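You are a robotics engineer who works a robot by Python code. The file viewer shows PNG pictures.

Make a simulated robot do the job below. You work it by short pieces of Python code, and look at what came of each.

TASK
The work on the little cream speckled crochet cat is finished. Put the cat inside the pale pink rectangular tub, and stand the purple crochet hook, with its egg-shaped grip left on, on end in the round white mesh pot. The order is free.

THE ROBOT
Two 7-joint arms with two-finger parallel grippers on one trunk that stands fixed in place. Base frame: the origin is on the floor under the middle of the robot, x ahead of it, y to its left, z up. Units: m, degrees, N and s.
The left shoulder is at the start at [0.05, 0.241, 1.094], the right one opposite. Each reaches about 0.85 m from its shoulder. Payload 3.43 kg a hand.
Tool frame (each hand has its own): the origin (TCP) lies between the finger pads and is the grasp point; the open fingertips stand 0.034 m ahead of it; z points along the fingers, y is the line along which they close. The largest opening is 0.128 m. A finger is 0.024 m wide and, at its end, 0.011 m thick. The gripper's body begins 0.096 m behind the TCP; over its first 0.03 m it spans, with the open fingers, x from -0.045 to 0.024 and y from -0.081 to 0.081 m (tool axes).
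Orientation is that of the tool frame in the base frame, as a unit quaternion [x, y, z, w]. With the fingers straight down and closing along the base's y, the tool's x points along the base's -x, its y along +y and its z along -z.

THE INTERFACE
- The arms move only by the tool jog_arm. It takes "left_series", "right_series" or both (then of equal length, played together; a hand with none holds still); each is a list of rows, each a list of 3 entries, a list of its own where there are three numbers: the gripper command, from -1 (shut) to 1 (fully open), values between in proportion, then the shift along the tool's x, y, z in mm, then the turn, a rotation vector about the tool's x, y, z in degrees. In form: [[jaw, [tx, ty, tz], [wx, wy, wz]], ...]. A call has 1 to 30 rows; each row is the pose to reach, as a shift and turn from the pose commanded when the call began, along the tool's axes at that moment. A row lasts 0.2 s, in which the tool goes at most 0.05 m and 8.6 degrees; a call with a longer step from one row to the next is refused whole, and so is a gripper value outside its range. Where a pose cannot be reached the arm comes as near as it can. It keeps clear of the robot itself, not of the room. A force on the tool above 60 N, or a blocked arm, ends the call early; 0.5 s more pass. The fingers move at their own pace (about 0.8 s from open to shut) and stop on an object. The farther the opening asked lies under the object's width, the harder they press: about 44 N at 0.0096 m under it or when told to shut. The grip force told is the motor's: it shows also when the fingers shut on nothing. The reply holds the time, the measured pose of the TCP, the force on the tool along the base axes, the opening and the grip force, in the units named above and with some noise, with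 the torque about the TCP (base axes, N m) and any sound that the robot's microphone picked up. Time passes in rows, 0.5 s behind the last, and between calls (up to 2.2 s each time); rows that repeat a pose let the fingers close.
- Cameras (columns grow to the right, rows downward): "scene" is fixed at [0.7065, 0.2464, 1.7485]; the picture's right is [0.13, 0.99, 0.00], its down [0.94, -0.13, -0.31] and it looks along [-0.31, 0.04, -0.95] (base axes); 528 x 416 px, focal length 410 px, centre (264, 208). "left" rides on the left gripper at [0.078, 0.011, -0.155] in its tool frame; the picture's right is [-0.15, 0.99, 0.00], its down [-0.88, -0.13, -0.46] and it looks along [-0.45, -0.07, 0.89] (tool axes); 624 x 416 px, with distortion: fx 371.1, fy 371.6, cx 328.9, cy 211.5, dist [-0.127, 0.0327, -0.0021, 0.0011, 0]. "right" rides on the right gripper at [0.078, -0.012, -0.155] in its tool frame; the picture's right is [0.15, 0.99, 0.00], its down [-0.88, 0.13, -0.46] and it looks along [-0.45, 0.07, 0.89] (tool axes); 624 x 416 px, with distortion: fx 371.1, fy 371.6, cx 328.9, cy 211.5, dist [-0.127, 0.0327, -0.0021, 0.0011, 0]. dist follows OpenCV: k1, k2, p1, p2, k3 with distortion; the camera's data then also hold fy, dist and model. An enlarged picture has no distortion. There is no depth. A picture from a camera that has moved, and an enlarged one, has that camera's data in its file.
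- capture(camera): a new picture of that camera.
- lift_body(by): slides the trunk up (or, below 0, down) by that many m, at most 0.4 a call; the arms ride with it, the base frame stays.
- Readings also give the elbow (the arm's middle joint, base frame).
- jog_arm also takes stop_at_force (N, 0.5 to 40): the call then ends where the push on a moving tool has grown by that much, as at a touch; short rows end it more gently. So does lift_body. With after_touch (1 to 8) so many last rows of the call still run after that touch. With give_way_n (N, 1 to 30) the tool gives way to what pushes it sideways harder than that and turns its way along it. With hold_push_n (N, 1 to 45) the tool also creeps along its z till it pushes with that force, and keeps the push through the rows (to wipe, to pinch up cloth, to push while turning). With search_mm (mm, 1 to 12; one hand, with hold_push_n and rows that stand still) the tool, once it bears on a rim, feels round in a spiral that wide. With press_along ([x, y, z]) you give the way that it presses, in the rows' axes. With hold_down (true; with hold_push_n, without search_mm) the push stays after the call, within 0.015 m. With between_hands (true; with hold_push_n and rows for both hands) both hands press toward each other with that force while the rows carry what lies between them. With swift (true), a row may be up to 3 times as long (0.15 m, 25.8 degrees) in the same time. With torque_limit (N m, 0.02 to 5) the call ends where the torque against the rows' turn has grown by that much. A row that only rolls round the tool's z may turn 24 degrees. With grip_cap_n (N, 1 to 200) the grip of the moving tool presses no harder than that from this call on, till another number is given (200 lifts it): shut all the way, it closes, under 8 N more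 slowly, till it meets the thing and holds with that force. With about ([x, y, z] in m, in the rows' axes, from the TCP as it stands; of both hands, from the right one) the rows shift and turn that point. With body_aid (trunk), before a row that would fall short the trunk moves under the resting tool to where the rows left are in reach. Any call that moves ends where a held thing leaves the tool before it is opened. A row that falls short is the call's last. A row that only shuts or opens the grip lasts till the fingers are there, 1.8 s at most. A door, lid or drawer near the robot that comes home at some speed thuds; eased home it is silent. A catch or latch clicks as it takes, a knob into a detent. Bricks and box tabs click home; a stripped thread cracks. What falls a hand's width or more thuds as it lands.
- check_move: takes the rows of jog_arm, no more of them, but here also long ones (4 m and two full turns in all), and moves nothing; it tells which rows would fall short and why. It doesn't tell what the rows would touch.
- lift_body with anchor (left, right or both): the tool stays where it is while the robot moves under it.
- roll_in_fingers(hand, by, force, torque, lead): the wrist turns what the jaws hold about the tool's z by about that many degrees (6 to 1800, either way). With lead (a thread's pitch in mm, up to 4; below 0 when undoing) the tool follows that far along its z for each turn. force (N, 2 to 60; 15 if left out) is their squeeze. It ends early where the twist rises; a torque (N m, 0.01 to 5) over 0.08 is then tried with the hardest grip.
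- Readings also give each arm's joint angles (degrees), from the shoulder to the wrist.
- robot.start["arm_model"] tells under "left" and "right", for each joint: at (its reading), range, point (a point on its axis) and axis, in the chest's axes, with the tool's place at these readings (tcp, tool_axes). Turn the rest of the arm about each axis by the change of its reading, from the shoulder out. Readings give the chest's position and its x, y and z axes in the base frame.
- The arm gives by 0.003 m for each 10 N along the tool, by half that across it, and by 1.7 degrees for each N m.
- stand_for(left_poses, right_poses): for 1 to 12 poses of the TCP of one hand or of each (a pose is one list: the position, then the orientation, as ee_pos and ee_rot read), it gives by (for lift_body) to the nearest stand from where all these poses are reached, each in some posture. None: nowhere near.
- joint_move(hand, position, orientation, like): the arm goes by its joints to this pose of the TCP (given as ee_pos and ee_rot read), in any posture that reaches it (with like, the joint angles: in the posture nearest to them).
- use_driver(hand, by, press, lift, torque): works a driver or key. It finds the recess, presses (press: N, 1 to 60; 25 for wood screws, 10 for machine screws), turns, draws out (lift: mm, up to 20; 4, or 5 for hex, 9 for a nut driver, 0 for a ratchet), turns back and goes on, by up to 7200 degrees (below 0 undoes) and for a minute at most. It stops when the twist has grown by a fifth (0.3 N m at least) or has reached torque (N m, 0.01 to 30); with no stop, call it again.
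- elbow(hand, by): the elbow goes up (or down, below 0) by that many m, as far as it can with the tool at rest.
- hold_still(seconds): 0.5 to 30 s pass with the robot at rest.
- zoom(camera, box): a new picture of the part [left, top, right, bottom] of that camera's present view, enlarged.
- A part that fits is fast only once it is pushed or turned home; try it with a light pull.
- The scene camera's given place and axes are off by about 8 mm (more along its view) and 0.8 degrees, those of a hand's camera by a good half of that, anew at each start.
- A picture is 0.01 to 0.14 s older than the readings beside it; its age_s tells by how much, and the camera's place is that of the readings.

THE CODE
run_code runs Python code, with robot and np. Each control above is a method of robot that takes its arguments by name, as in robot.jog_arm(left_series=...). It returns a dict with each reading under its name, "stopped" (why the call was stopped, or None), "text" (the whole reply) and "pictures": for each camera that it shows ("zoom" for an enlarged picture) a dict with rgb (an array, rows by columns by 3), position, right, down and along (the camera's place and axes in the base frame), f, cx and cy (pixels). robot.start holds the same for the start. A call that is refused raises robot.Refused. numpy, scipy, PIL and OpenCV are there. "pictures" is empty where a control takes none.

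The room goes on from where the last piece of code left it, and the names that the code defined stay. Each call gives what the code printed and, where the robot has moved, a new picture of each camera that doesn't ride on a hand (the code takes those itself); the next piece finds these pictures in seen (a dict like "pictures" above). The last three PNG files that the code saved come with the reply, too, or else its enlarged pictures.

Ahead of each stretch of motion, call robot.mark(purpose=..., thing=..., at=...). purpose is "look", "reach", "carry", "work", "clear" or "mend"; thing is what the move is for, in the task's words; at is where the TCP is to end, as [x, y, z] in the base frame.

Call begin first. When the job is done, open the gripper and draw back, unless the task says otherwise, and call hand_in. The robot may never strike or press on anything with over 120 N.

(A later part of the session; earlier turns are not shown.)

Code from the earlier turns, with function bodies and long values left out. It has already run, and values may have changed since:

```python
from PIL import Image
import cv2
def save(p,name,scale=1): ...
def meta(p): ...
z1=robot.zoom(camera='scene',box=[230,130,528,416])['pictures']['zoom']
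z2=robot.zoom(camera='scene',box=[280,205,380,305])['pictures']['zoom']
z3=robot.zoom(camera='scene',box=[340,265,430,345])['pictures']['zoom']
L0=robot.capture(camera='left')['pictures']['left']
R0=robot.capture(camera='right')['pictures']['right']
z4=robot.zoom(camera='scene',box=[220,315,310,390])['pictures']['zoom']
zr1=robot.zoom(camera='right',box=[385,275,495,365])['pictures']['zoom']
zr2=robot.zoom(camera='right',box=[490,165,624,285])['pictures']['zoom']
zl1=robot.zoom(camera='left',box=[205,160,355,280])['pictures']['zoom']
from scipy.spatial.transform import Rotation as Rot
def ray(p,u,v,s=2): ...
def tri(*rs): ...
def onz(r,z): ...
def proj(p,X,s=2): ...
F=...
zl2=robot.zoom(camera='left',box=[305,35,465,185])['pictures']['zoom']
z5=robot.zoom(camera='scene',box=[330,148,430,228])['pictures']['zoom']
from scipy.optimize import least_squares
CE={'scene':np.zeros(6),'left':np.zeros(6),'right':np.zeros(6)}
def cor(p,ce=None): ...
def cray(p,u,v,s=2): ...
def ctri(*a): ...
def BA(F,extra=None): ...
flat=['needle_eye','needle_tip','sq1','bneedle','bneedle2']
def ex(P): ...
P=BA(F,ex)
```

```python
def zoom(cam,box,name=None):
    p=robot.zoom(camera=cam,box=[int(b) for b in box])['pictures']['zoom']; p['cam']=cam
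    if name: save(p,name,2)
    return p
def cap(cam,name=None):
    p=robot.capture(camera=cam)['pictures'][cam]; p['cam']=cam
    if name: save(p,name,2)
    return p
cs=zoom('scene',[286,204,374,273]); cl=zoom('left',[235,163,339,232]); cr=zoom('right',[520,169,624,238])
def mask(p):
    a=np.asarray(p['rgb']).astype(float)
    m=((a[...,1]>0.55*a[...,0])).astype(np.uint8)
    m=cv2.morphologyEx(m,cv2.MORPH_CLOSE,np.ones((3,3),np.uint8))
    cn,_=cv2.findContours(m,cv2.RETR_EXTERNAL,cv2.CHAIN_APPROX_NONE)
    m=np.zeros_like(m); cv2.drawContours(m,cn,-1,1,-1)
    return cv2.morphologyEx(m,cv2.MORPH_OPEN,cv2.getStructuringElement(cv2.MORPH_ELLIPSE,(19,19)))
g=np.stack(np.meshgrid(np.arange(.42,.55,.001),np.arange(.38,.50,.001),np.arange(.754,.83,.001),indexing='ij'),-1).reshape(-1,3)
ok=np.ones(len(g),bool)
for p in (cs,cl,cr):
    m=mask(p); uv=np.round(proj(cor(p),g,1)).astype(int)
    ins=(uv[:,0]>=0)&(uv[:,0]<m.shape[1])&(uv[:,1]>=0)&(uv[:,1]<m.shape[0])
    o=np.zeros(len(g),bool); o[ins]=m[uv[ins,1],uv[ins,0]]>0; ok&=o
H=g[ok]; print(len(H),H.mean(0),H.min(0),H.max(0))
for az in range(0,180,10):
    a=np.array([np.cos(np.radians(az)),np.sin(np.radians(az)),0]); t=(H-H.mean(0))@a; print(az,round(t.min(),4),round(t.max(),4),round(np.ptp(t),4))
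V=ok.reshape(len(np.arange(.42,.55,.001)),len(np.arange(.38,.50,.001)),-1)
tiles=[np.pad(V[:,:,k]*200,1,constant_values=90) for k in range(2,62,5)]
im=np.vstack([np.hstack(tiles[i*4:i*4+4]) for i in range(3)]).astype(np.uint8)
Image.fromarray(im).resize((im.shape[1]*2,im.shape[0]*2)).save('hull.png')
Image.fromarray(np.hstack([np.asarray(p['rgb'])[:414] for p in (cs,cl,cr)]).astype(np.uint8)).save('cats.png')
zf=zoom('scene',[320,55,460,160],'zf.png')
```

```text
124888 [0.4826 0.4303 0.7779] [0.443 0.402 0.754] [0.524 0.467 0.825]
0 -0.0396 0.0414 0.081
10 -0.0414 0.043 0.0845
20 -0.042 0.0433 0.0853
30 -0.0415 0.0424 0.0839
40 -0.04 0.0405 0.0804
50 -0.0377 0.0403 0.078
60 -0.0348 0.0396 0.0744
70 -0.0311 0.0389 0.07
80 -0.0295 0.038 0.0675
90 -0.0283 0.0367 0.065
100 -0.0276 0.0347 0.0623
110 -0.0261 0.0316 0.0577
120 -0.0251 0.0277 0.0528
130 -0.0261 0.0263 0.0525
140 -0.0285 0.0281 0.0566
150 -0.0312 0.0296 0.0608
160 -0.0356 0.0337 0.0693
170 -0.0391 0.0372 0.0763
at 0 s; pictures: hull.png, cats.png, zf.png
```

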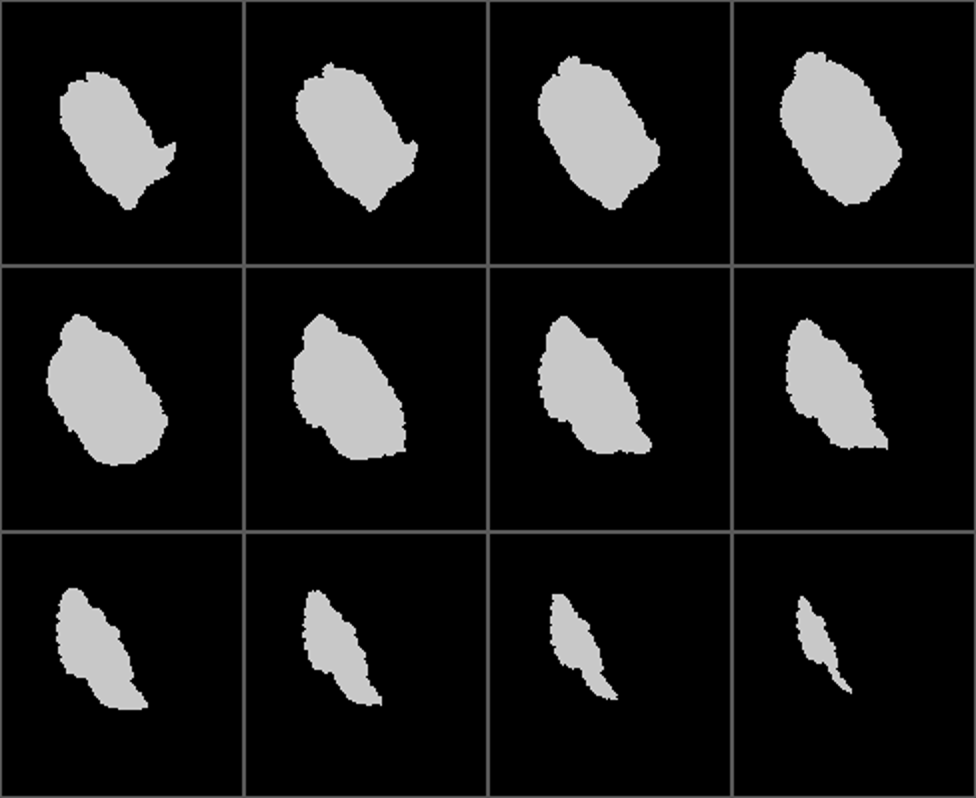

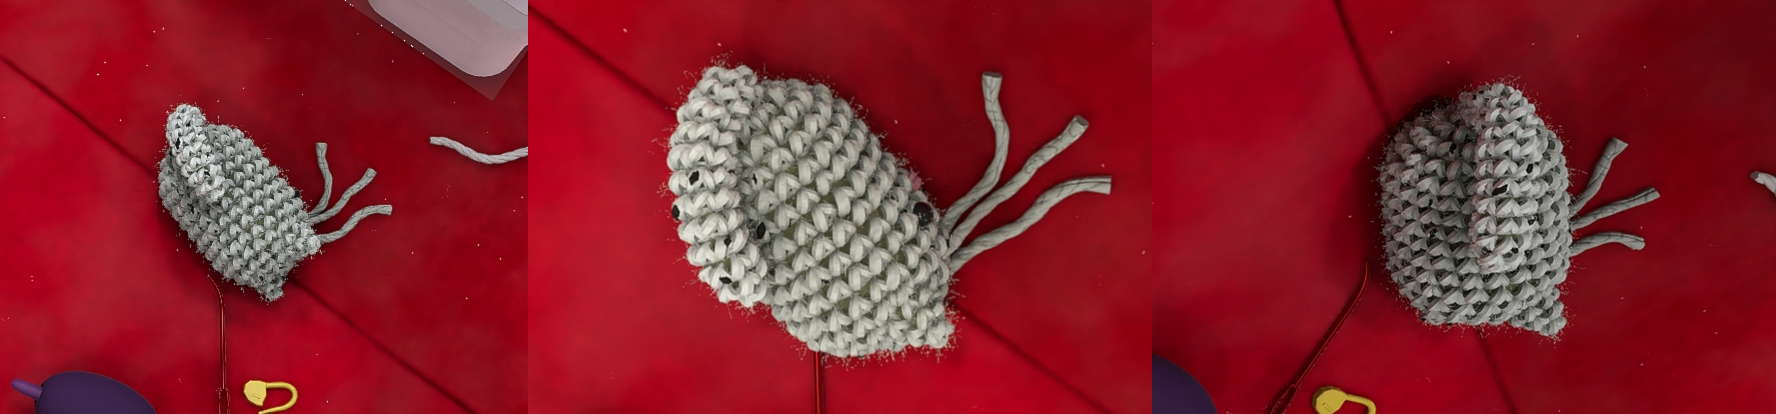

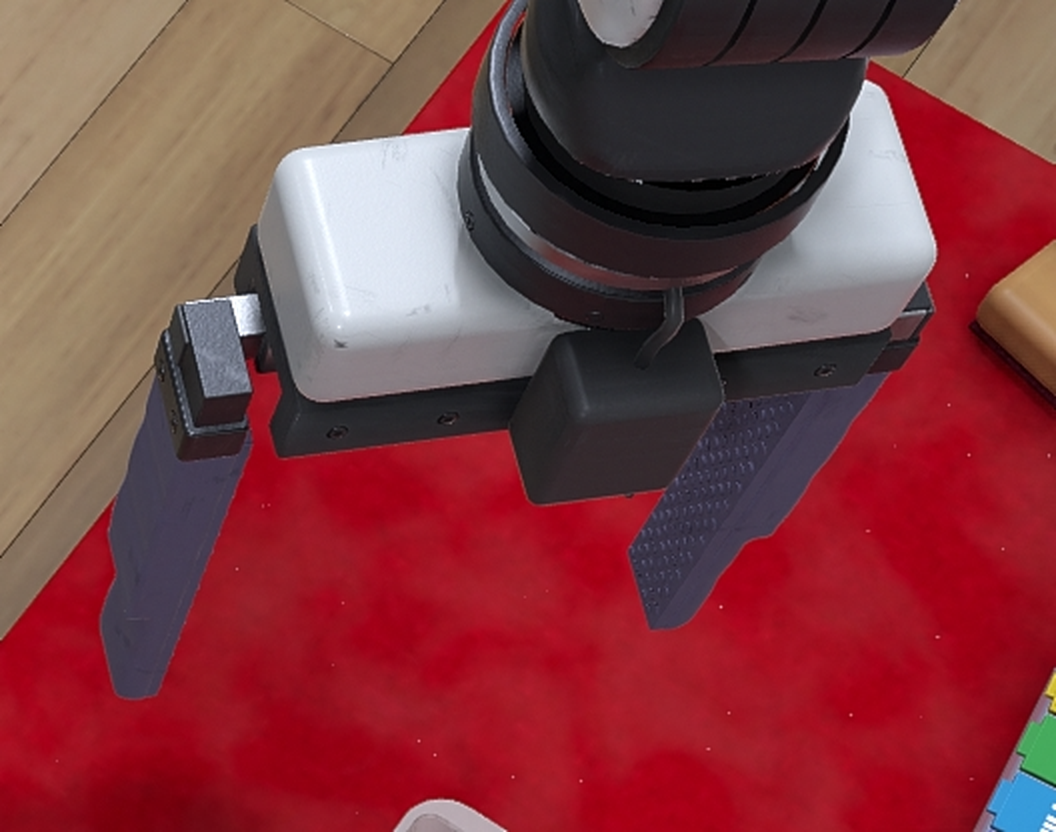

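```python
def ortho(p,z,x0,x1,y0,y1,res=0.00025):
    xs=np.arange(x0,x1,res); ys=np.arange(y0,y1,res)
    G=np.stack(np.meshgrid(xs,ys,[z],indexing='ij'),-1).reshape(-1,3)
    uv=proj(cor(p),G,1).reshape(len(xs),len(ys),2).astype(np.float32)-0.5
    return cv2.remap(np.asarray(p['rgb']).astype(np.uint8),uv[...,0],uv[...,1],cv2.INTER_CUBIC)
Image.fromarray(np.hstack([ortho(p,0.756,.42,.55,.39,.52) for p in (cs,cl,cr)])).save('o.png')
def pose(r,h='left'): return np.array(r[h+'_ee_pos'],float),Rot.from_quat(r[h+'_ee_rot'])
rr=[robot.capture(camera='left') for i in range(4)]
print(rr[0].keys()); print([r.get('left_ee_pos') for r in rr],[r.get('left_ee_rot') for r in rr],[r['pictures']['left']['position'] for r in rr])
p0,Q0=pose(robot.start)
def totool(r,p,Q): return Q.inv().apply(r[0]-p),Q.inv().apply(r[1])
def onax(r,i,v): return r[0]+r[1]*(v-r[0][i])/r[1][i]
for uv,y in [((408,365),-.064),((430,437),-.064),((874,298),.064),((876,372),.064),((305,665),-.064),((170,677),-.064)]:
    print(uv,onax(totool(cray(L0,*uv),p0,Q0),1,y))
for uv in [(380,368),(340,410),(310,440),(285,447),(200,545),(100,660),(905,294),(965,345),(997,351),(1120,465)]:
    print(uv,onax(totool(cray(L0,*uv),p0,Q0),0,0.012))
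for uv in [(650,150),(815,290),(510,662),(340,553),(740,390),(600,590),(420,610),(600,200)]: print('tubfloor',onz(cray(zl2,*uv),0.757))
for uv in [(440,235),(632,365),(540,288),(370,300),(590,450)]: print('tubfloor s',onz(cray(z5,*uv),0.757))
```

```text
dict_keys(['stopped', 'text', 'taken', 'pictures'])
[None, None, None, None] [None, None, None, None] [array([0.2796, 0.5269, 1.228 ]), array([0.2796, 0.5269, 1.228 ]), array([0.2796, 0.5269, 1.228 ]), array([0.2796, 0.5269, 1.228 ])]
(408, 365) [ 0.0153 -0.064   0.0228]
(430, 437) [-0.0064 -0.064   0.0222]
(874, 298) [0.0089 0.064  0.0419]
(876, 372) [-0.0137  0.064   0.0413]
(305, 665) [-0.0069 -0.064  -0.0639]
(170, 677) [ 0.0163 -0.064  -0.0894]
(380, 368) [ 0.012  -0.0767  0.0329]
(340, 410) [ 0.012  -0.0782  0.0065]
(310, 440) [ 0.012  -0.0796 -0.0091]
(285, 447) [ 0.012  -0.0852 -0.0111]
(200, 545) [ 0.012  -0.085  -0.0496]
(100, 660) [ 0.012  -0.0852 -0.0801]
(905, 294) [0.012  0.0703 0.0333]
(965, 345) [ 0.012   0.0726 -0.0051]
(997, 351) [ 0.012   0.0777 -0.0104]
(1120, 465) [ 0.012   0.0784 -0.0595]
tubfloor [0.3262 0.5946 0.757 ]
tubfloor [0.3616 0.6302 0.757 ]
tubfloor [0.4404 0.5517 0.757 ]
tubfloor [0.4067 0.5133 0.757 ]
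tubfloor [0.3817 0.6121 0.757 ]
tubfloor [0.4251 0.5756 0.757 ]
tubfloor [0.4238 0.531  0.757 ]
tubfloor [0.335  0.5827 0.757 ]
tubfloor s [0.3195 0.5897 0.757 ]
tubfloor s [0.3607 0.6295 0.757 ]
tubfloor s [0.3371 0.6114 0.757 ]
tubfloor s [0.3344 0.5683 0.757 ]
tubfloor s [0.3814 0.6138 0.757 ]
at 0 s; pictures: o.png
```

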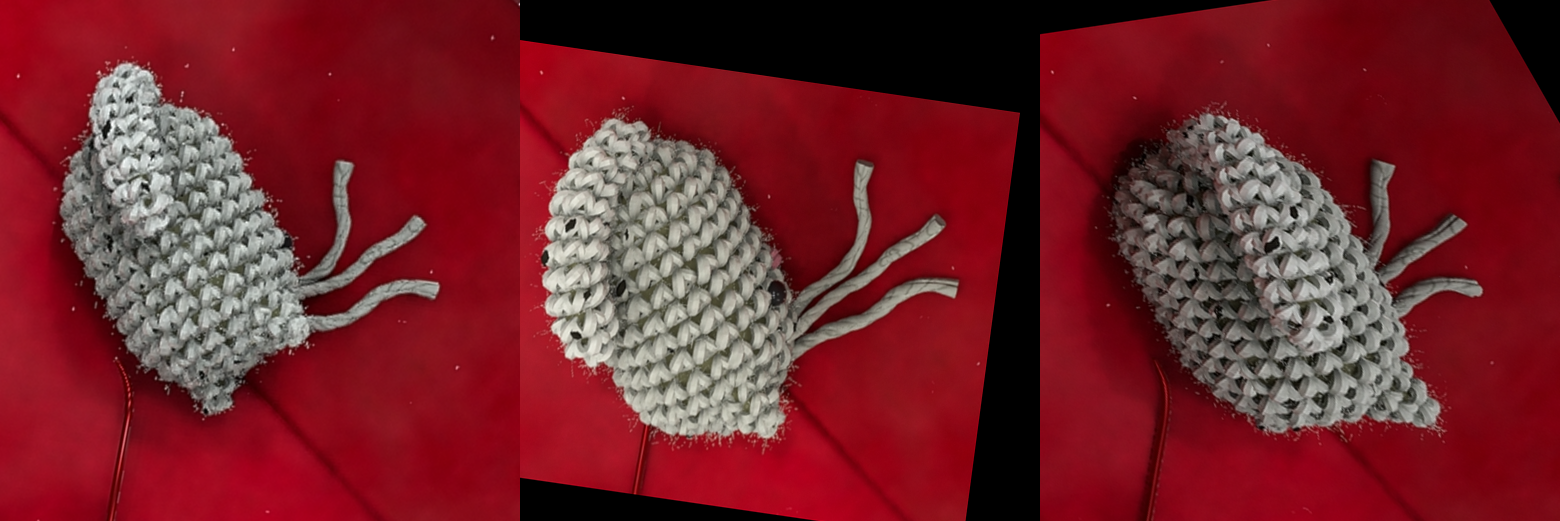

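```python
fl=zoom('left',[180,100,480,270],'fl.png'); fr=zoom('right',[170,100,480,270],'fr.png'); fs=zoom('scene',[10,100,170,200],'fs.png')
pr0,Qr0=pose(robot.start,'right')
for nm,p,(pp,QQ) in (('fl',fl,(p0,Q0)),('fr',fr,(pr0,Qr0)),('fs',fs,(pr0,Qr0)),('zf',zf,(p0,Q0))):
    print(nm,[(x,y,np.round(proj(cor(p),pp+QQ.apply([x,y,.034])))) for y in (-.064,.064) for x in (.012,-.012)])
```

```text
fl [(0.012, -0.064, array([140., 396.])), (-0.012, -0.064, array([188., 548.])), (0.012, 0.064, array([1077.,  265.])), (-0.012, 0.064, array([1078.,  430.]))]
fr [(0.012, -0.064, array([186., 251.])), (-0.012, -0.064, array([185., 415.])), (0.012, 0.064, array([1109.,  383.])), (-0.012, 0.064, array([1061.,  534.]))]
fs [(0.012, -0.064, array([395., 499.])), (-0.012, -0.064, array([395., 582.])), (0.012, 0.064, array([877., 440.])), (-0.012, 0.064, array([881., 521.]))]
zf [(0.012, -0.064, array([153., 624.])), (-0.012, -0.064, array([172., 707.])), (0.012, 0.064, array([637., 561.])), (-0.012, 0.064, array([660., 644.]))]
at 0 s; pictures: fl.png, fr.png, fs.png
```

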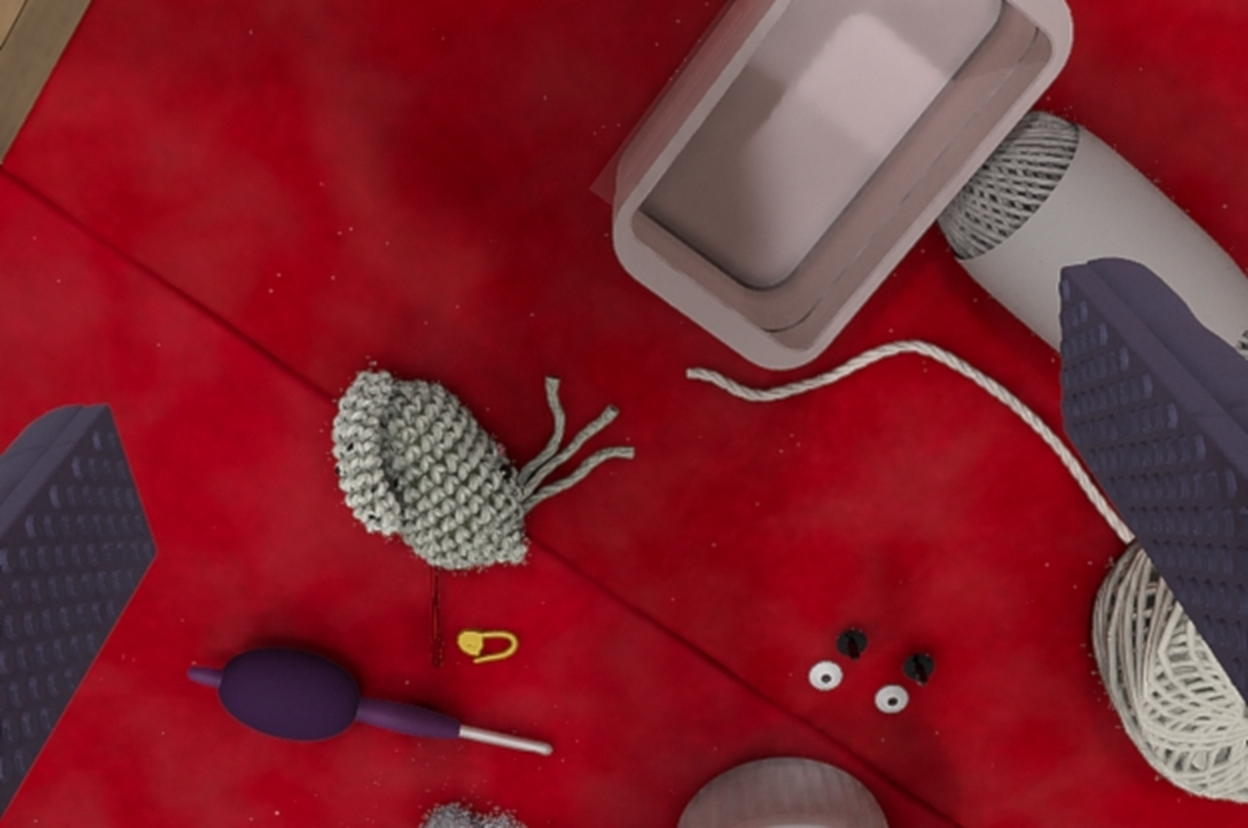

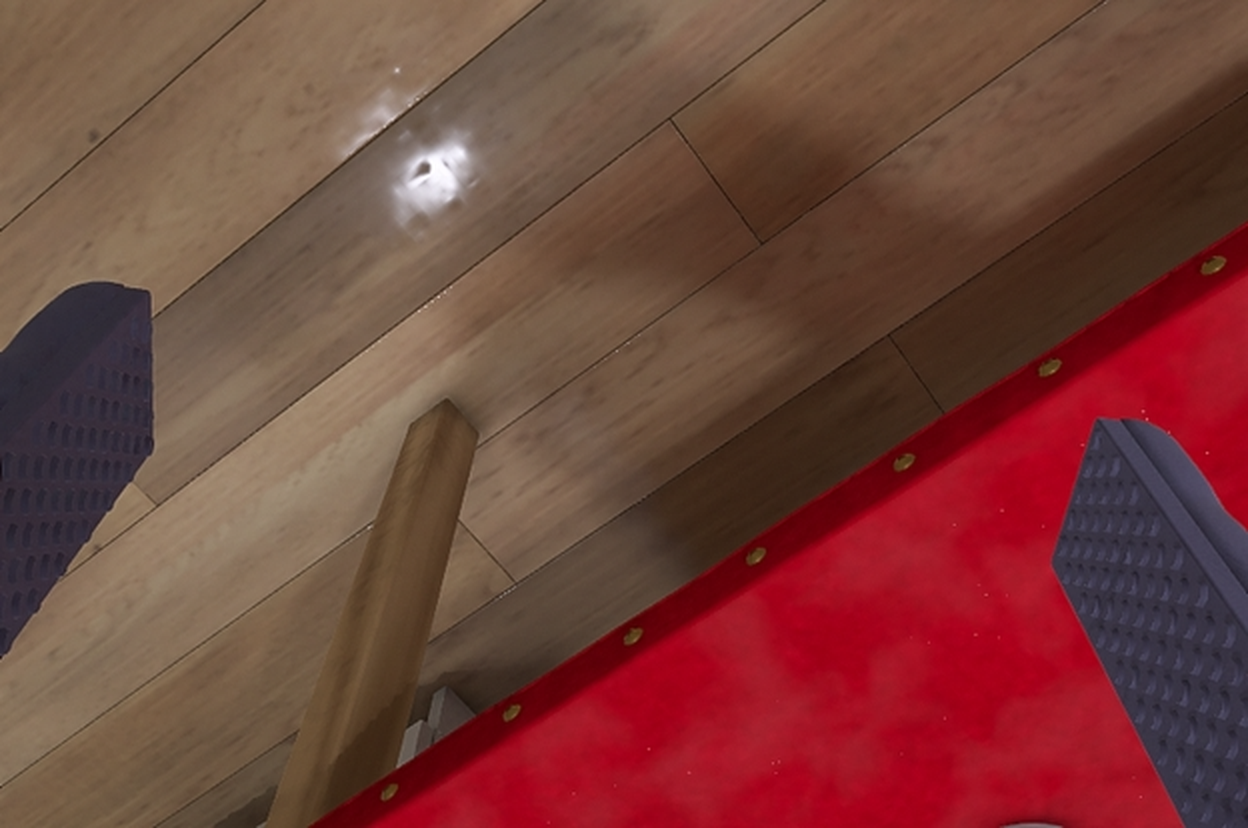

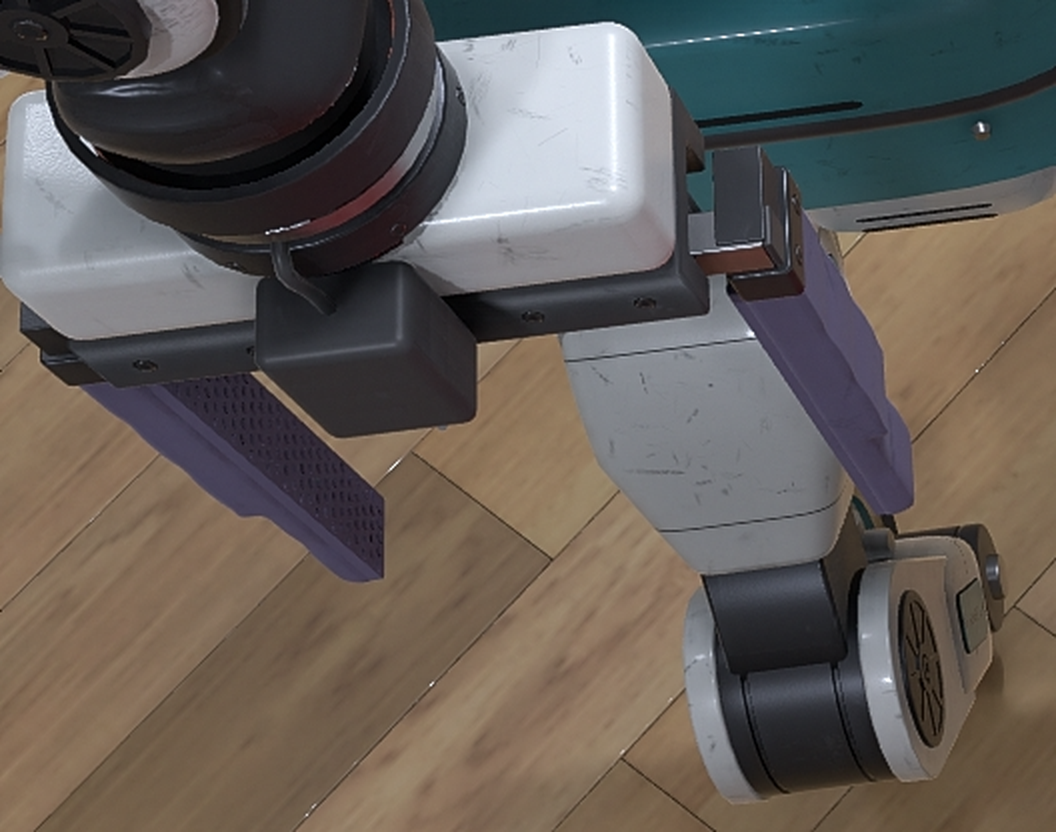

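```python
for p in (zl1,zl2,L0,fl,cl): p['shot']='L0'
for p in (zr1,zr2,R0,fr,cr): p['shot']='R0'
FING=[(fl,(p0,Q0),[(1,-1,107,403),(-1,-1,157,551),(1,1,1061,268),(-1,1,1063,428)],2.),
(fr,(pr0,Qr0),[(1,-1,151,290),(-1,-1,154,453),(1,1,1098,418),(-1,1,1052,567)],2.),
(fs,(pr0,Qr0),[(1,-1,383,497),(-1,-1,383,578),(-1,1,888,514)],4.),
(zf,(p0,Q0),[(-1,-1,158,695),(1,1,628,551),(-1,1,651,630)],4.)]
SE={}
def cor(p,ce=None,se=None):
    e=(ce or CE)[p['cam']]
    se=SE if se is None else se
    if p.get('shot') in se: e=e+se[p['shot']]
    M=np.array([p['right'],p['down'],p['along']]).T
    M2=M@Rot.from_rotvec(e[3:]).as_matrix()
    q=dict(p); q['position']=np.array(p['position'])+M@e[:3]; q['right'],q['down'],q['along']=M2.T
    return q
def BA(F,extra=None):
    names=list(F)
    shots=sorted({a[0]['shot'] for k in names for a in F[k] if 'shot' in a[0]})
    X0=np.concatenate([tri(*[ray(*a) for a in F[k]])[0] for k in names])
    sig={'scene':np.array([.006,.006,.01]+[np.radians(.6)]*3),'left':np.array([.0035]*3+[np.radians(.4)]*3),'right':np.array([.0035]*3+[np.radians(.4)]*3)}
    ss=np.array([.0005]*3+[np.radians(.1)]*3); n0=19+6*len(shots)
    def un(x):
        return {c:x[6*i:6*i+6] for i,c in enumerate(sig)},{c:x[19+6*i:25+6*i] for i,c in enumerate(shots)},{k:x[n0+3*i:n0+3+3*i] for i,k in enumerate(names)}
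    def res(x):
        ce,se,P=un(x); cache={}
        r=[ce[c]/sig[c] for c in sig]+[se[c]/ss for c in se]+[[x[18]/.002]]
        for k in names:
            for (p,u,v) in F[k]:
                if id(p) not in cache: cache[id(p)]=cor(p,ce,se)
                r.append((proj(cache[id(p)],P[k])-[u,v])/np.hypot(1.5,p['f']*2*0.0006))
        for p,(pp,QQ),obs,sg in FING:
            q=cor(p,ce,{})
            for a,b,u,v in obs: r.append((proj(q,pp+QQ.apply([a*.0118,b*(.064+x[18]),.034]))-[u,v])/sg)
        if extra: r.append(extra(P))
        return np.concatenate(r)
    s=least_squares(res,np.concatenate([np.zeros(n0),X0]),x_scale=0.005,loss='soft_l1',f_scale=2)
    ce,se,P=un(s.x); CE.update(ce); SE.update(se)
    print('cost',s.cost,'gap',s.x[18],{c:(np.round(e[:3]*1000,1),np.round(np.degrees(e[3:]),2)) for c,e in {**CE,**SE}.items()})
    return P
for i,(a,b) in enumerate(zip([(487,120),(723,268),(476,617),(247,462)],[(652,138),(890,342),(553,755),(318,585)])): F['tub%d'%i]=[(z5,*a),(zl2,*b)]
F['pot_top']=[(z4,526,430),(zr1,591,603)]; F['pot_bot']=[(z4,524,421),(zr1,483,291)]
P=BA(F,ex)
for k in P: print(k,P[k])
def Qd(yaw,tilt=0): return Rot.from_euler('z',yaw,degrees=True)*Rot.from_quat([0,1,0,0])*Rot.from_euler('y',tilt,degrees=True)
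cur=robot.start
def rel(p,Q,jaw,base=None):
    pb,Qb=base or pose(cur)
    return [float(jaw),(Qb.inv().apply(np.array(p)-pb)*1000).tolist(),(Qb.inv()*Q).as_rotvec(degrees=True).tolist()]
print(Qd(0,70).as_matrix())
plan=[([.484,.433,.90],Qd(-53)),([.484,.433,.80],Qd(-53)),([.484,.433,.90],Qd(-53)),([.379,.570,.90],Qd(45.6)),([.379,.570,.81],Qd(45.6)),([.379,.570,.90],Qd(45.6)),([.592,.416,.88],Qd(61,8)),([.592,.416,.79],Qd(61,8)),([.592,.416,.90],Qd(61,8)),([.72,.248,.98],Qd(0,70)),([.72,.248,.86],Qd(0,70))]
print(robot.check_move(left_series=[rel(p,Q,1) for p,Q in plan])['text'])
```

```text
cost 17.355294685872725 gap 0.001090989473163045 {'scene': (array([-0.2,  3.2, -3.2]), array([0.32, 0.47, 0.57])), 'left': (array([ 2.5,  0.5, -1.2]), array([0.11, 0.09, 0.1 ])), 'right': (array([ 3.5, -6. ,  3.5]), array([-0.17, -0.28,  0.32])), 'L0': (array([-0. , -0. ,  0.1]), array([ 0.02, -0.01,  0.02])), 'R0': (array([-0.2,  0.1,  0. ]), array([-0.04, -0.07,  0.02]))}
needle_eye [0.5708 0.4171 0.7494]
needle_tip [0.5122 0.4225 0.7493]
marker [0.5615 0.4316 0.7505]
tip [0.6143 0.4532 0.7505]
junc [0.5961 0.4214 0.7573]
butt [0.5472 0.3324 0.7709]
egg [0.5648 0.3643 0.7652]
yarn [0.4675 0.5254 0.7496]
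s1 [0.4619 0.4799 0.7496]
s2 [0.4768 0.4992 0.7495]
s3 [0.4937 0.5031 0.7501]
washer [0.5967 0.5618 0.7487]
washer2 [0.6109 0.5861 0.7484]
sq1 [0.4    0.5027 0.7491]
bneedle [0.802  0.3955 0.7491]
bneedle2 [0.8471 0.433  0.7494]
butn [0.8184 0.3515 0.7803]
tub0 [0.318  0.5908 0.8158]
tub1 [0.3637 0.6363 0.8163]
tub2 [0.4417 0.5593 0.8184]
tub3 [0.3961 0.5136 0.8178]
pot_top [0.7299 0.2492 0.8421]
pot_bot [0.7302 0.249  0.7566]
[[-0.342   0.     -0.9397]
 [ 0.      1.      0.    ]
 [ 0.9397  0.     -0.342 ]]
left hand would fall short: row 7, 8, 9, 10, 11 (row 7: joint 1, 2 at its end (1 is at the shoulder); short by 0.019 m and 1.0 degrees; no clear posture reaches the last pose from here; with body_aid the robot looks for a place from which the rows are in reach)
at 0 s; pictures: scene
```

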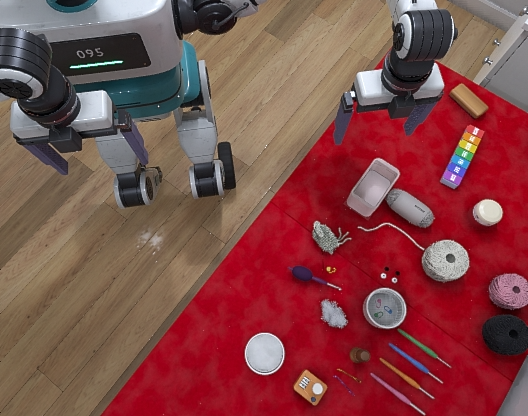

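```python
AM=robot.start['arm_model']['left']; AT=np.array(AM['at']); RG=np.array(AM['range']); PT=np.array(AM['point']); AX=np.array(AM['axis']); AX/=np.linalg.norm(AX,axis=1)[:,None]
def fk(q,chest=np.array([0,0,1.093])):
    R=np.eye(3); t=np.zeros(3); pts=[]
    for i in range(7):
        pts.append(R@PT[i]+t+chest)
        Ri=cv2.Rodrigues(AX[i]*np.radians(q[i]-AT[i]))[0]
        t=t+R@(PT[i]-Ri@PT[i]); R=R@Ri
    return R@np.array(AM['tcp'])+t+chest,R@np.array(AM['tool_axes']).T,np.array(pts)
def ik(p,Q,q0,ez=None,chest=np.array([0,0,1.093])):
    M=Q.as_matrix()
    def r(q):
        a,R,pts=fk(q,chest)
        return np.concatenate([(a-p)*1000,cv2.Rodrigues(M.T@R)[0].ravel()*300,(q-q0)*0.002,[0 if ez is None else (pts[3][2]-ez)*30]])
    s=least_squares(r,np.clip(q0,RG[:,0]+3,RG[:,1]-3),bounds=(RG[:,0]+2,RG[:,1]-2))
    return np.round(s.x,0),round(float(np.linalg.norm(s.fun[:6])),1),fk(s.x,chest)[2][3]
plan=[([.486,.436,.88],Qd(-53)),([.486,.436,.80],Qd(-53)),([.380,.575,.90],Qd(45.6)),([.380,.575,.81],Qd(45.6)),([.592,.416,.86],Qd(61,8)),([.592,.416,.785],Qd(61,8)),([.592,.416,.88],Qd(61,0)),([.72,.248,.98],Qd(0,-70)),([.72,.248,.855],Qd(0,-70))]
for ez in (1.15,1.08,1.0):
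    q=np.array([70,60,-60,70,90,-90,0.]); print('ez',ez)
    for p,Q in plan:
        q,e,el=ik(np.array(p),Q,q,ez); print(p,q,e,el)
q=AT.copy(); print('present')
for p,Q in plan:
    q,e,el=ik(np.array(p),Q,q); print(p,q,e,el)
print(robot.stand_for(left_poses=[list(p)+Q.as_quat().tolist() for p,Q in plan])['text'])
```

```text
ez 1.15
[0.486, 0.436, 0.88] [ 115.   63. -121.   85.  102.  -83.  -35.] 0.0 [0.1963 0.5093 1.1497]
[0.486, 0.436, 0.8] [ 114.   59. -136.   84.  106.  -67.  -36.] 0.0 [0.2147 0.4983 1.1499]
[0.38, 0.575, 0.9] [ 149.   86. -145.   87.   93.  -94.   45.] 0.1 [0.0813 0.5496 1.1135]
[0.38, 0.575, 0.81] [ 133.   86. -145.   86.   94.  -78.   45.] 0.0 [0.0863 0.5495 1.1048]
[0.592, 0.416, 0.86] [ 105.   31. -145.   35.  144.  -82.   52.] 0.0 [0.3173 0.3898 1.1477]
[0.592, 0.416, 0.785] [  96.   29. -145.   31.  146.  -76.   49.] 0.1 [0.3262 0.3829 1.1042]
[0.592, 0.416, 0.88] [ 106.   40. -122.   50.  113.  -82.   66.] 0.0 [0.2935 0.4254 1.1504]
[0.72, 0.248, 0.98] [ 106.   43. -119.   93.   22.  -43.   95.] 0.0 [0.2833 0.4383 1.1499]
[0.72, 0.248, 0.855] [ 104.   28. -145.   86.   -0.  -43.  136.] 0.0 [0.3244 0.3778 1.1438]
ez 1.08
[0.486, 0.436, 0.88] [ 83.  65. -76.  85.  86. -97. -34.] 0.0 [0.1978 0.5141 1.0797]
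[0.486, 0.436, 0.8] [ 86.  65. -94.  84.  89. -82. -34.] 0.0 [0.1988 0.5136 1.0799]
[0.38, 0.575, 0.9] [ 96.  88. -88.  87.  90. -97.  45.] 0.0 [0.0829 0.55   1.097 ]
[0.38, 0.575, 0.81] [ 85.  87. -93.  86.  90. -82.  45.] 0.0 [0.0834 0.55   1.0889]
[0.592, 0.416, 0.86] [ 86.  37. -78.  35.  87. -97.  59.] 0.0 [0.3094 0.4117 1.0801]
[0.592, 0.416, 0.785] [  89.   34. -113.   31.  117.  -82.   55.] 0.0 [0.3169 0.3996 1.0794]
[0.592, 0.416, 0.88] [ 86.  42. -75.  50.  80. -97.  68.] 0.0 [0.2939 0.4332 1.0809]
[0.72, 0.248, 0.98] [ 87.  46. -91.  93.  21. -48.  76.] 0.0 [0.278  0.4518 1.0799]
[0.72, 0.248, 0.855] [  89.   39. -118.   86.    0.  -43.  111.] 0.0 [0.3012 0.4235 1.0799]
ez 1.0
[0.486, 0.436, 0.88] [  57.   56.  -35.   85.   68. -113.  -38.] 0.0 [0.2118 0.4916 1.0056]
[0.486, 0.436, 0.8] [ 53.  59. -46.  84.  71. -98. -37.] 0.0 [0.1944 0.5    0.9998]
[0.38, 0.575, 0.9] [  24.   74.   -0.   87.   73. -113.   42.] 0.0 [0.1032 0.5394 1.0241]
[0.38, 0.575, 0.81] [   9.   72.    2.   87.   71. -100.   42.] 0.0 [0.0855 0.5354 1.    ]
[0.592, 0.416, 0.86] [  72.   23.   -6.   35.   19. -113.   47.] 0.0 [0.3286 0.3591 1.0223]
[0.592, 0.416, 0.785] [  66.   20.    1.   31.   13. -104.   44.] 0.0 [0.3238 0.3496 0.9939]
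[0.592, 0.416, 0.88] [  69.   30.  -25.   50.   38. -113.   58.] 0.0 [0.3106 0.3904 1.0133]
[0.72, 0.248, 0.98] [ 65.  42. -60.  93.  19. -54.  56.] 0.0 [0.2725 0.4371 1.    ]
[0.72, 0.248, 0.855] [ 67.  43. -84.  86.   1. -43.  85.] 0.0 [0.2729 0.4365 0.9998]
present
[0.486, 0.436, 0.88] [-55. 121.  43.  85. 109. -76. -37.] 0.0 [0.1992 0.4992 1.1806]
[0.486, 0.436, 0.8] [-58. 128.  28.  84. 116. -59. -39.] 0.0 [0.2268 0.4807 1.1818]
[0.38, 0.575, 0.9] [-12. 116.  -9.  87. 118. -72.  39.] 0.0 [0.0957 0.5219 1.2181]
[0.38, 0.575, 0.81] [-26. 109.  -2.  87. 111. -64.  41.] 0.0 [0.1105 0.5351 1.1733]
[0.592, 0.416, 0.86] [-64. 145.  26.  53. 146. -71.  56.] 25.9 [0.2907 0.4118 1.1904]
[0.592, 0.416, 0.785] [-64. 145.  17.  63. 150. -56.  55.] 50.3 [0.2897 0.4141 1.1887]
[0.592, 0.416, 0.88] [-64. 145.  33.  54. 133. -72.  63.] 7.7 [0.2912 0.4101 1.192 ]
[0.72, 0.248, 0.98] [-62. 145.  42.  93.  19. -38. 113.] 0.0 [0.2875 0.4086 1.2028]
[0.72, 0.248, 0.855] [-64. 145.  29.  97.  -0. -37. 136.] 60.3 [0.2909 0.4111 1.191 ]
by: None
at 0 s; pictures: scene
```

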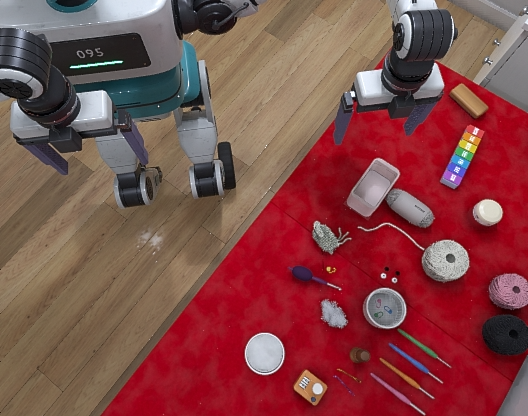

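```python
def sf(L): 
    r=robot.stand_for(left_poses=[list(map(float,p))+Q.as_quat().tolist() for p,Q in L]); return r['text']
for p,Q in plan: print(p,sf([(p,Q)]))
for t in (0,4,8,12): print(t,sf([([.592,.416,.785],Qd(61,t))]))
```

```text
[0.486, 0.436, 0.88] by: 0.0
[0.486, 0.436, 0.8] by: 0.0
[0.38, 0.575, 0.9] by: 0.0
[0.38, 0.575, 0.81] by: 0.0
[0.592, 0.416, 0.86] by: None
[0.592, 0.416, 0.785] by: None
[0.592, 0.416, 0.88] by: 0.0
[0.72, 0.248, 0.98] by: 0.0
[0.72, 0.248, 0.855] by: 0.0
0 by: 0.0
4 by: None
8 by: None
12 by: None
at 0 s; pictures: scene
```

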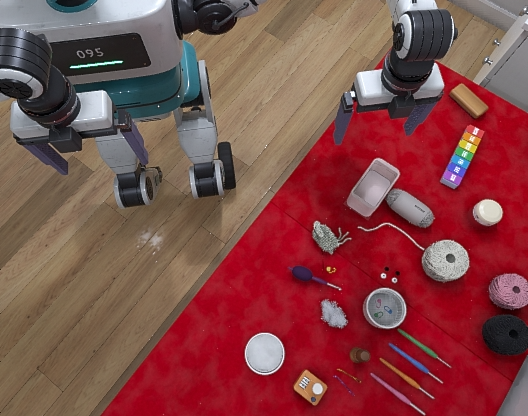

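```python
qg,e,el=ik(np.array([.486,.436,.89]),Qd(-53),np.array([83,65,-76,85,86,-97,-34.]),1.06); print(qg,e,el)
for s in np.linspace(0,1,11):
    a,R,pts=fk(AT+(qg-AT)*s); print(a,R[:,2],pts[3])
```

```text
[  74.   63.  -62.   84.   82. -103.  -35.] 0.0 [0.202  0.5101 1.0604]
[0.3577 0.5143 1.0722] [ 0.0007  0.0003 -1.    ] [0.0666 0.5184 1.2322]
[0.3467 0.5398 1.0477] [ 0.0147 -0.039  -0.9991] [0.0534 0.5309 1.205 ]
[0.341  0.5553 1.0184] [ 0.0214 -0.0804 -0.9965] [0.0473 0.5405 1.1761]
[0.3418 0.5612 0.987 ] [ 0.0213 -0.12   -0.9925] [0.0484 0.5471 1.147 ]
[0.3494 0.5581 0.9562] [ 0.015  -0.1533 -0.9881] [0.0567 0.5506 1.1194]
[0.3633 0.5472 0.9286] [ 0.0039 -0.176  -0.9844] [0.0715 0.5511 1.0949]
[0.3826 0.53   0.9059] [-0.0098 -0.1836 -0.9829] [0.0919 0.5485 1.0749]
[0.4057 0.5084 0.8897] [-0.0225 -0.1728 -0.9847] [0.1167 0.5429 1.0607]
[0.4314 0.4839 0.8808] [-0.0298 -0.1408 -0.9896] [0.1445 0.5344 1.053 ]
[0.4584 0.4585 0.8796] [-0.0268 -0.0867 -0.9959] [0.1738 0.5232 1.0523]
[0.4857 0.4337 0.8861] [-0.0089 -0.0109 -0.9999] [0.203  0.5094 1.0589]
at 0 s; pictures: none, as the robot has not moved
```

```python
robot.mark(purpose='reach',thing='crochet cat',at=[.486,.436,.91])
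qg,e,el=ik(np.array([.486,.436,.91]),Qd(-53),qg,1.07); print(qg)
cur=robot.joint_move(hand='left',position=[.486,.436,.91],orientation=Qd(-53).as_quat().tolist(),like=qg.tolist())
print(cur['text'])
L1=cap('left','l1.png'); L1['shot']='L1'
c=proj(cor(L1),[.486,.45,.77],1); print(c)
c1=zoom('left',[c[0]-90,c[1]-60,c[0]+90,c[1]+60],'c1.png'); c1['shot']='L1'
```

```text
[  78.   63.  -64.   84.   83. -105.  -34.]
time_s: 3.1
left_ee_pos: [0.486, 0.4366, 0.9098]
left_ee_rot: [0.446, 0.895, 0.0, -0.001]
left_wrist_force: [0.1, -0.3, -0.4]
left_torque: [-0.03, 0.01, -0.01]
left_width: 0.1281
left_grasp_force: 0.0
left_joint angles: [76.3, 62.8, -61.1, 84.0, 81.7, -105.9, -34.6]
left_elbow: [0.2061, 0.5086, 1.0684]
right_ee_pos: [0.3725, 0.0166, 1.1228]
right_ee_rot: [0.001, 1.0, 0.0, 0.0]
right_wrist_force: [0.4, -0.2, -0.4]
right_torque: [0.0, 0.04, 0.02]
right_width: 0.1278
right_grasp_force: 0.0
right_joint angles: [114.4, 5.2, -69.7, 80.7, -67.4, 114.3, -95.1]
right_elbow: [0.329, -0.2515, 1.2306]
trunk travel left (down, up): [-0.265, 0.136]
chest position: [-0.0008, -0.0008, 1.0936]
chest axes: [[1.0, -0.0001, 0.0001], [0.0001, 1.0, 0.0], [-0.0001, 0.0, 1.0]]
[334.435  118.0505]
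at 3 s; pictures: scene, l1.png, c1.png
```

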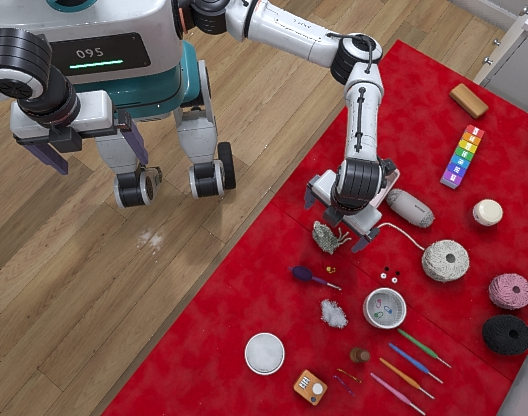

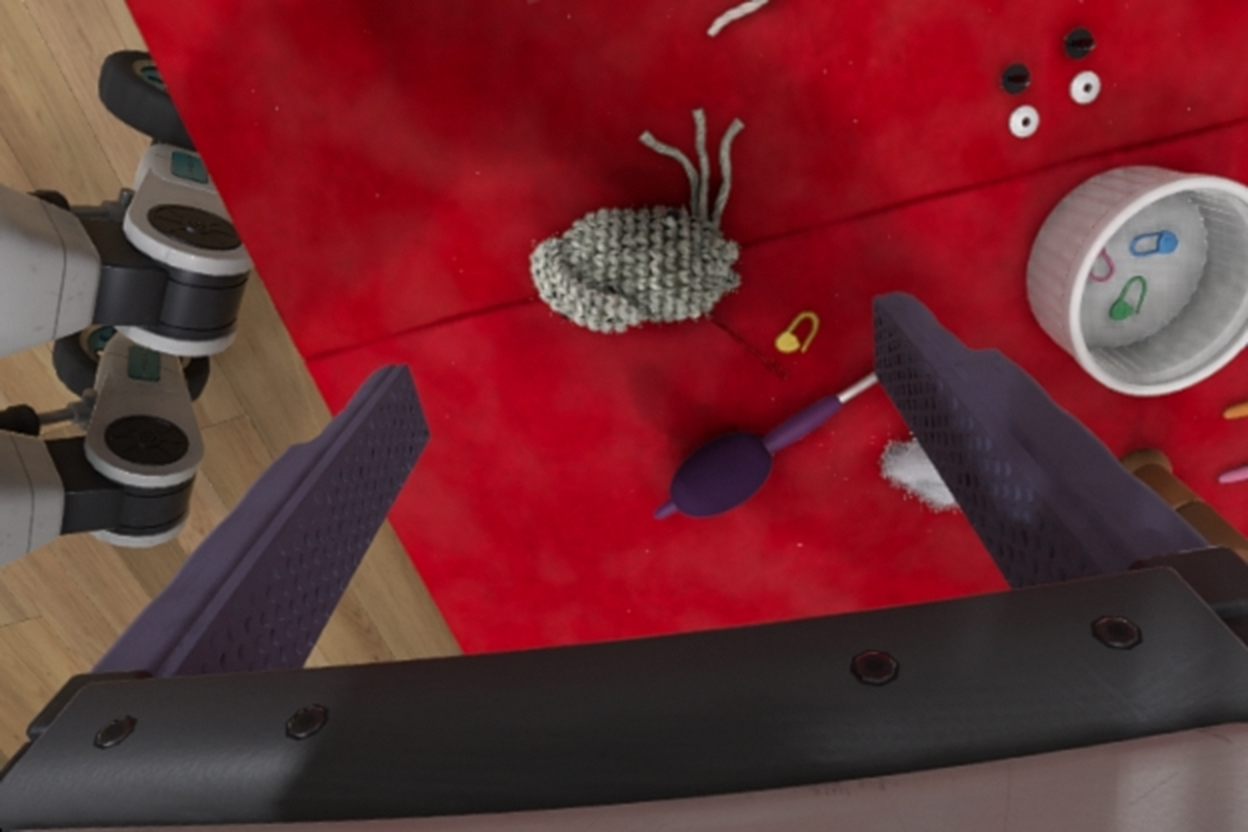

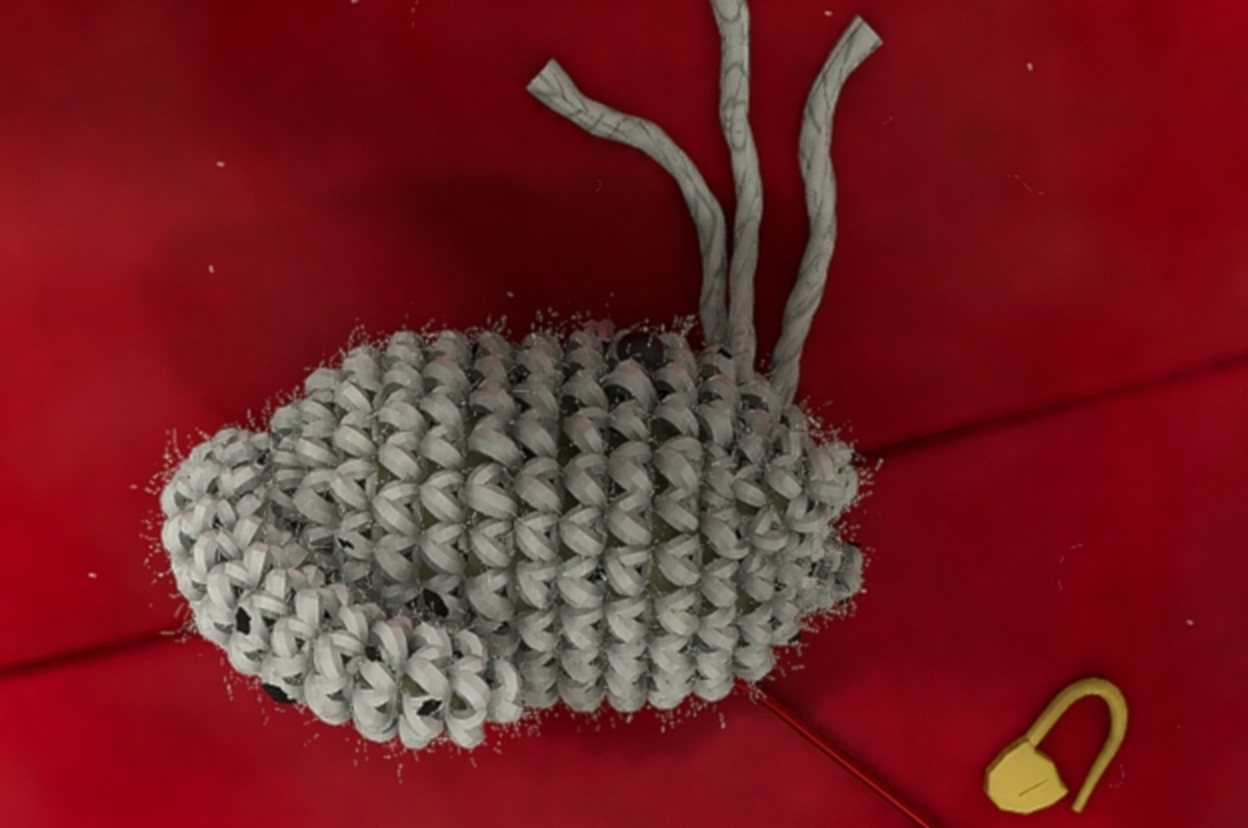

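```python
h1=zoom('left',[305,140,485,270],'h1.png'); h1['shot']='L1'
F['s1'].append((c1,540,75));F['s3'].append((c1,871,29));F['marker'].append((c1,1024,779))
F['washer'].append((L1,1024,122));F['washer2'].append((L1,1085,87));F['s2'].append((L1,698,110));F['yarn'].append((L1,711,34))
F['butt'].append((L1,654,517));F['junc'].append((L1,838,400));F['egg'].append((L1,722,474))
F['spot1']=[(cl,2*(695-528),2*178),(c1,242,622),(z2,409,189)]
F['eye']=[(zl1,771,266),(c1,640,350)]
P=BA(F,ex)
for k in P: print(k,P[k],np.array(ctri(*F[k])[1]))
print('up ear',ctri((z2,604,330),(zl1,797,412),(zr2,835,420),(c1,850,468)))
print('low ear',ctri((z2,541,404),(c1,855,570)))
A=np.array([np.cos(np.radians(35)),np.sin(np.radians(35)),0]); B=np.array([-A[1],A[0],0]); C0=np.array([.486,.436,0])
aa=np.arange(-.055,.055,.001); bb=np.arange(-.04,.04,.001); zz=np.arange(.748,.82,.001)
G=np.stack(np.meshgrid(bb,aa,zz,indexing='ij'),-1).reshape(-1,3); g=C0+G[:,:1]*B+G[:,1:2]*A+G[:,2:]*np.array([0,0,1])
ok=np.ones(len(g),bool)
for p in (cs,cl,cr,c1):
    m=mask(p); uv=np.round(proj(cor(p),g,1)).astype(int)
    ins=(uv[:,0]>=0)&(uv[:,0]<m.shape[1])&(uv[:,1]>=0)&(uv[:,1]<m.shape[0])
    o=np.zeros(len(g),bool); o[ins]=m[uv[ins,1],uv[ins,0]]>0; ok&=o
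V=ok.reshape(len(bb),len(aa),len(zz)); tiles=[]
for k in range(2,62,5):
    t=(V[:,:,k]*200).astype(np.uint8); t[40,:]=120; t[:,55]=120; tiles.append(np.pad(t[::-1],1,constant_values=90))
    i,j=np.nonzero(V[:,:,k]); 
    if len(i): print(round(zz[k],3),'a',aa[[j.min(),j.max()]],'b',bb[[i.min(),i.max()]])
im=np.vstack([np.hstack(tiles[i*4:i*4+4]) for i in range(3)]).astype(np.uint8)
Image.fromarray(im).resize((im.shape[1]*3,im.shape[0]*3)).save('hull.png')
```

```text
cost 47.66831059684273 gap 0.0012090447093811537 {'scene': (array([ 2.3,  8.8, -2.2]), array([0.76, 0.28, 0.63])), 'left': (array([ 3.1,  1.1, -1.5]), array([ 0.27, -0.05,  0.07])), 'right': (array([ 3.5, -5.5,  3.2]), array([-0.03, -0.28,  0.29])), 'L0': (array([-0.3, -0.2, -0. ]), array([ 0.06, -0.07,  0.02])), 'R0': (array([-0.2,  0. ,  0. ]), array([-0.02, -0.06, -0.  ])), 'L1': (array([ 0.7,  0. , -0. ]), array([-0. ,  0.1,  0. ]))}
needle_eye [0.5684 0.416  0.7501] [0.1 0.2 0.2]
needle_tip [0.5101 0.4215 0.7501] [0.1 0.1]
marker [0.5594 0.4308 0.7507] [0.2 0.3 0.  0.4]
tip [0.6118 0.4519 0.751 ] [0.1 0.2 0.1]
junc [0.5936 0.4202 0.758 ] [0.7 0.2 0.7 0.6]
butt [0.5448 0.3315 0.7718] [0.3 0.1 0.3]
egg [0.5628 0.3634 0.7656] [0.2 0.6 0.7]
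yarn [0.4654 0.5242 0.7503] [0.4 0.2 0.5 0.2]
s1 [0.46   0.4785 0.7506] [0.5 0.3 0.3 0.4]
s2 [0.4747 0.4978 0.7504] [0.6 0.1 0.3 0.5]
s3 [0.4919 0.5016 0.751 ] [0.4 0.1 0.6 0.4]
washer [0.5943 0.5604 0.7492] [0.2 0.2 0.4 0.3]
washer2 [0.6085 0.5848 0.7487] [0.2 0.2 0.3 0.3]
sq1 [0.398  0.5016 0.7499] [0.1 0.1]
bneedle [0.7987 0.3942 0.7497] [0.6 0.6]
bneedle2 [0.8435 0.4315 0.75  ] [0.1 0.1]
butn [0.8154 0.3506 0.7805] [0. 0.]
tub0 [0.3166 0.5897 0.8172] [0.2 0.2]
tub1 [0.3621 0.6351 0.8173] [0.4 0.4]
tub2 [0.4401 0.5582 0.819 ] [0.8 0.8]
tub3 [0.3944 0.5126 0.8186] [0.4 0.4]
pot_top [0.7279 0.2488 0.842 ] [0.4 0.4]
pot_bot [0.7275 0.2484 0.7571] [0. 0.]
spot1 [0.4569 0.4153 0.7943] [1.5 2.7 1.5]
eye [0.484  0.4591 0.7698] [0. 0.]
up ear (array([0.5101, 0.4608, 0.7834]), [np.float64(0.9), np.float64(0.6), np.float64(0.7), np.float64(0.3)])
low ear (array([0.5231, 0.4452, 0.7546]), [np.float64(0.4), np.float64(0.4)])
0.75 a [-0.033  0.035] b [-0.02   0.025]
0.755 a [-0.037  0.036] b [-0.022  0.023]
0.76 a [-0.04   0.036] b [-0.023  0.023]
0.765 a [-0.044  0.034] b [-0.024  0.024]
0.77 a [-0.046  0.033] b [-0.024  0.023]
0.775 a [-0.046  0.034] b [-0.024  0.021]
0.78 a [-0.046  0.034] b [-0.022  0.019]
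0.785 a [-0.045  0.032] b [-0.02   0.017]
0.79 a [-0.044  0.028] b [-0.018  0.014]
0.795 a [-0.042  0.023] b [-0.016  0.012]
0.8 a [-0.041  0.019] b [-0.015  0.009]
0.805 a [-0.039  0.014] b [-0.012  0.007]
at 3 s; pictures: h1.png, hull.png
```

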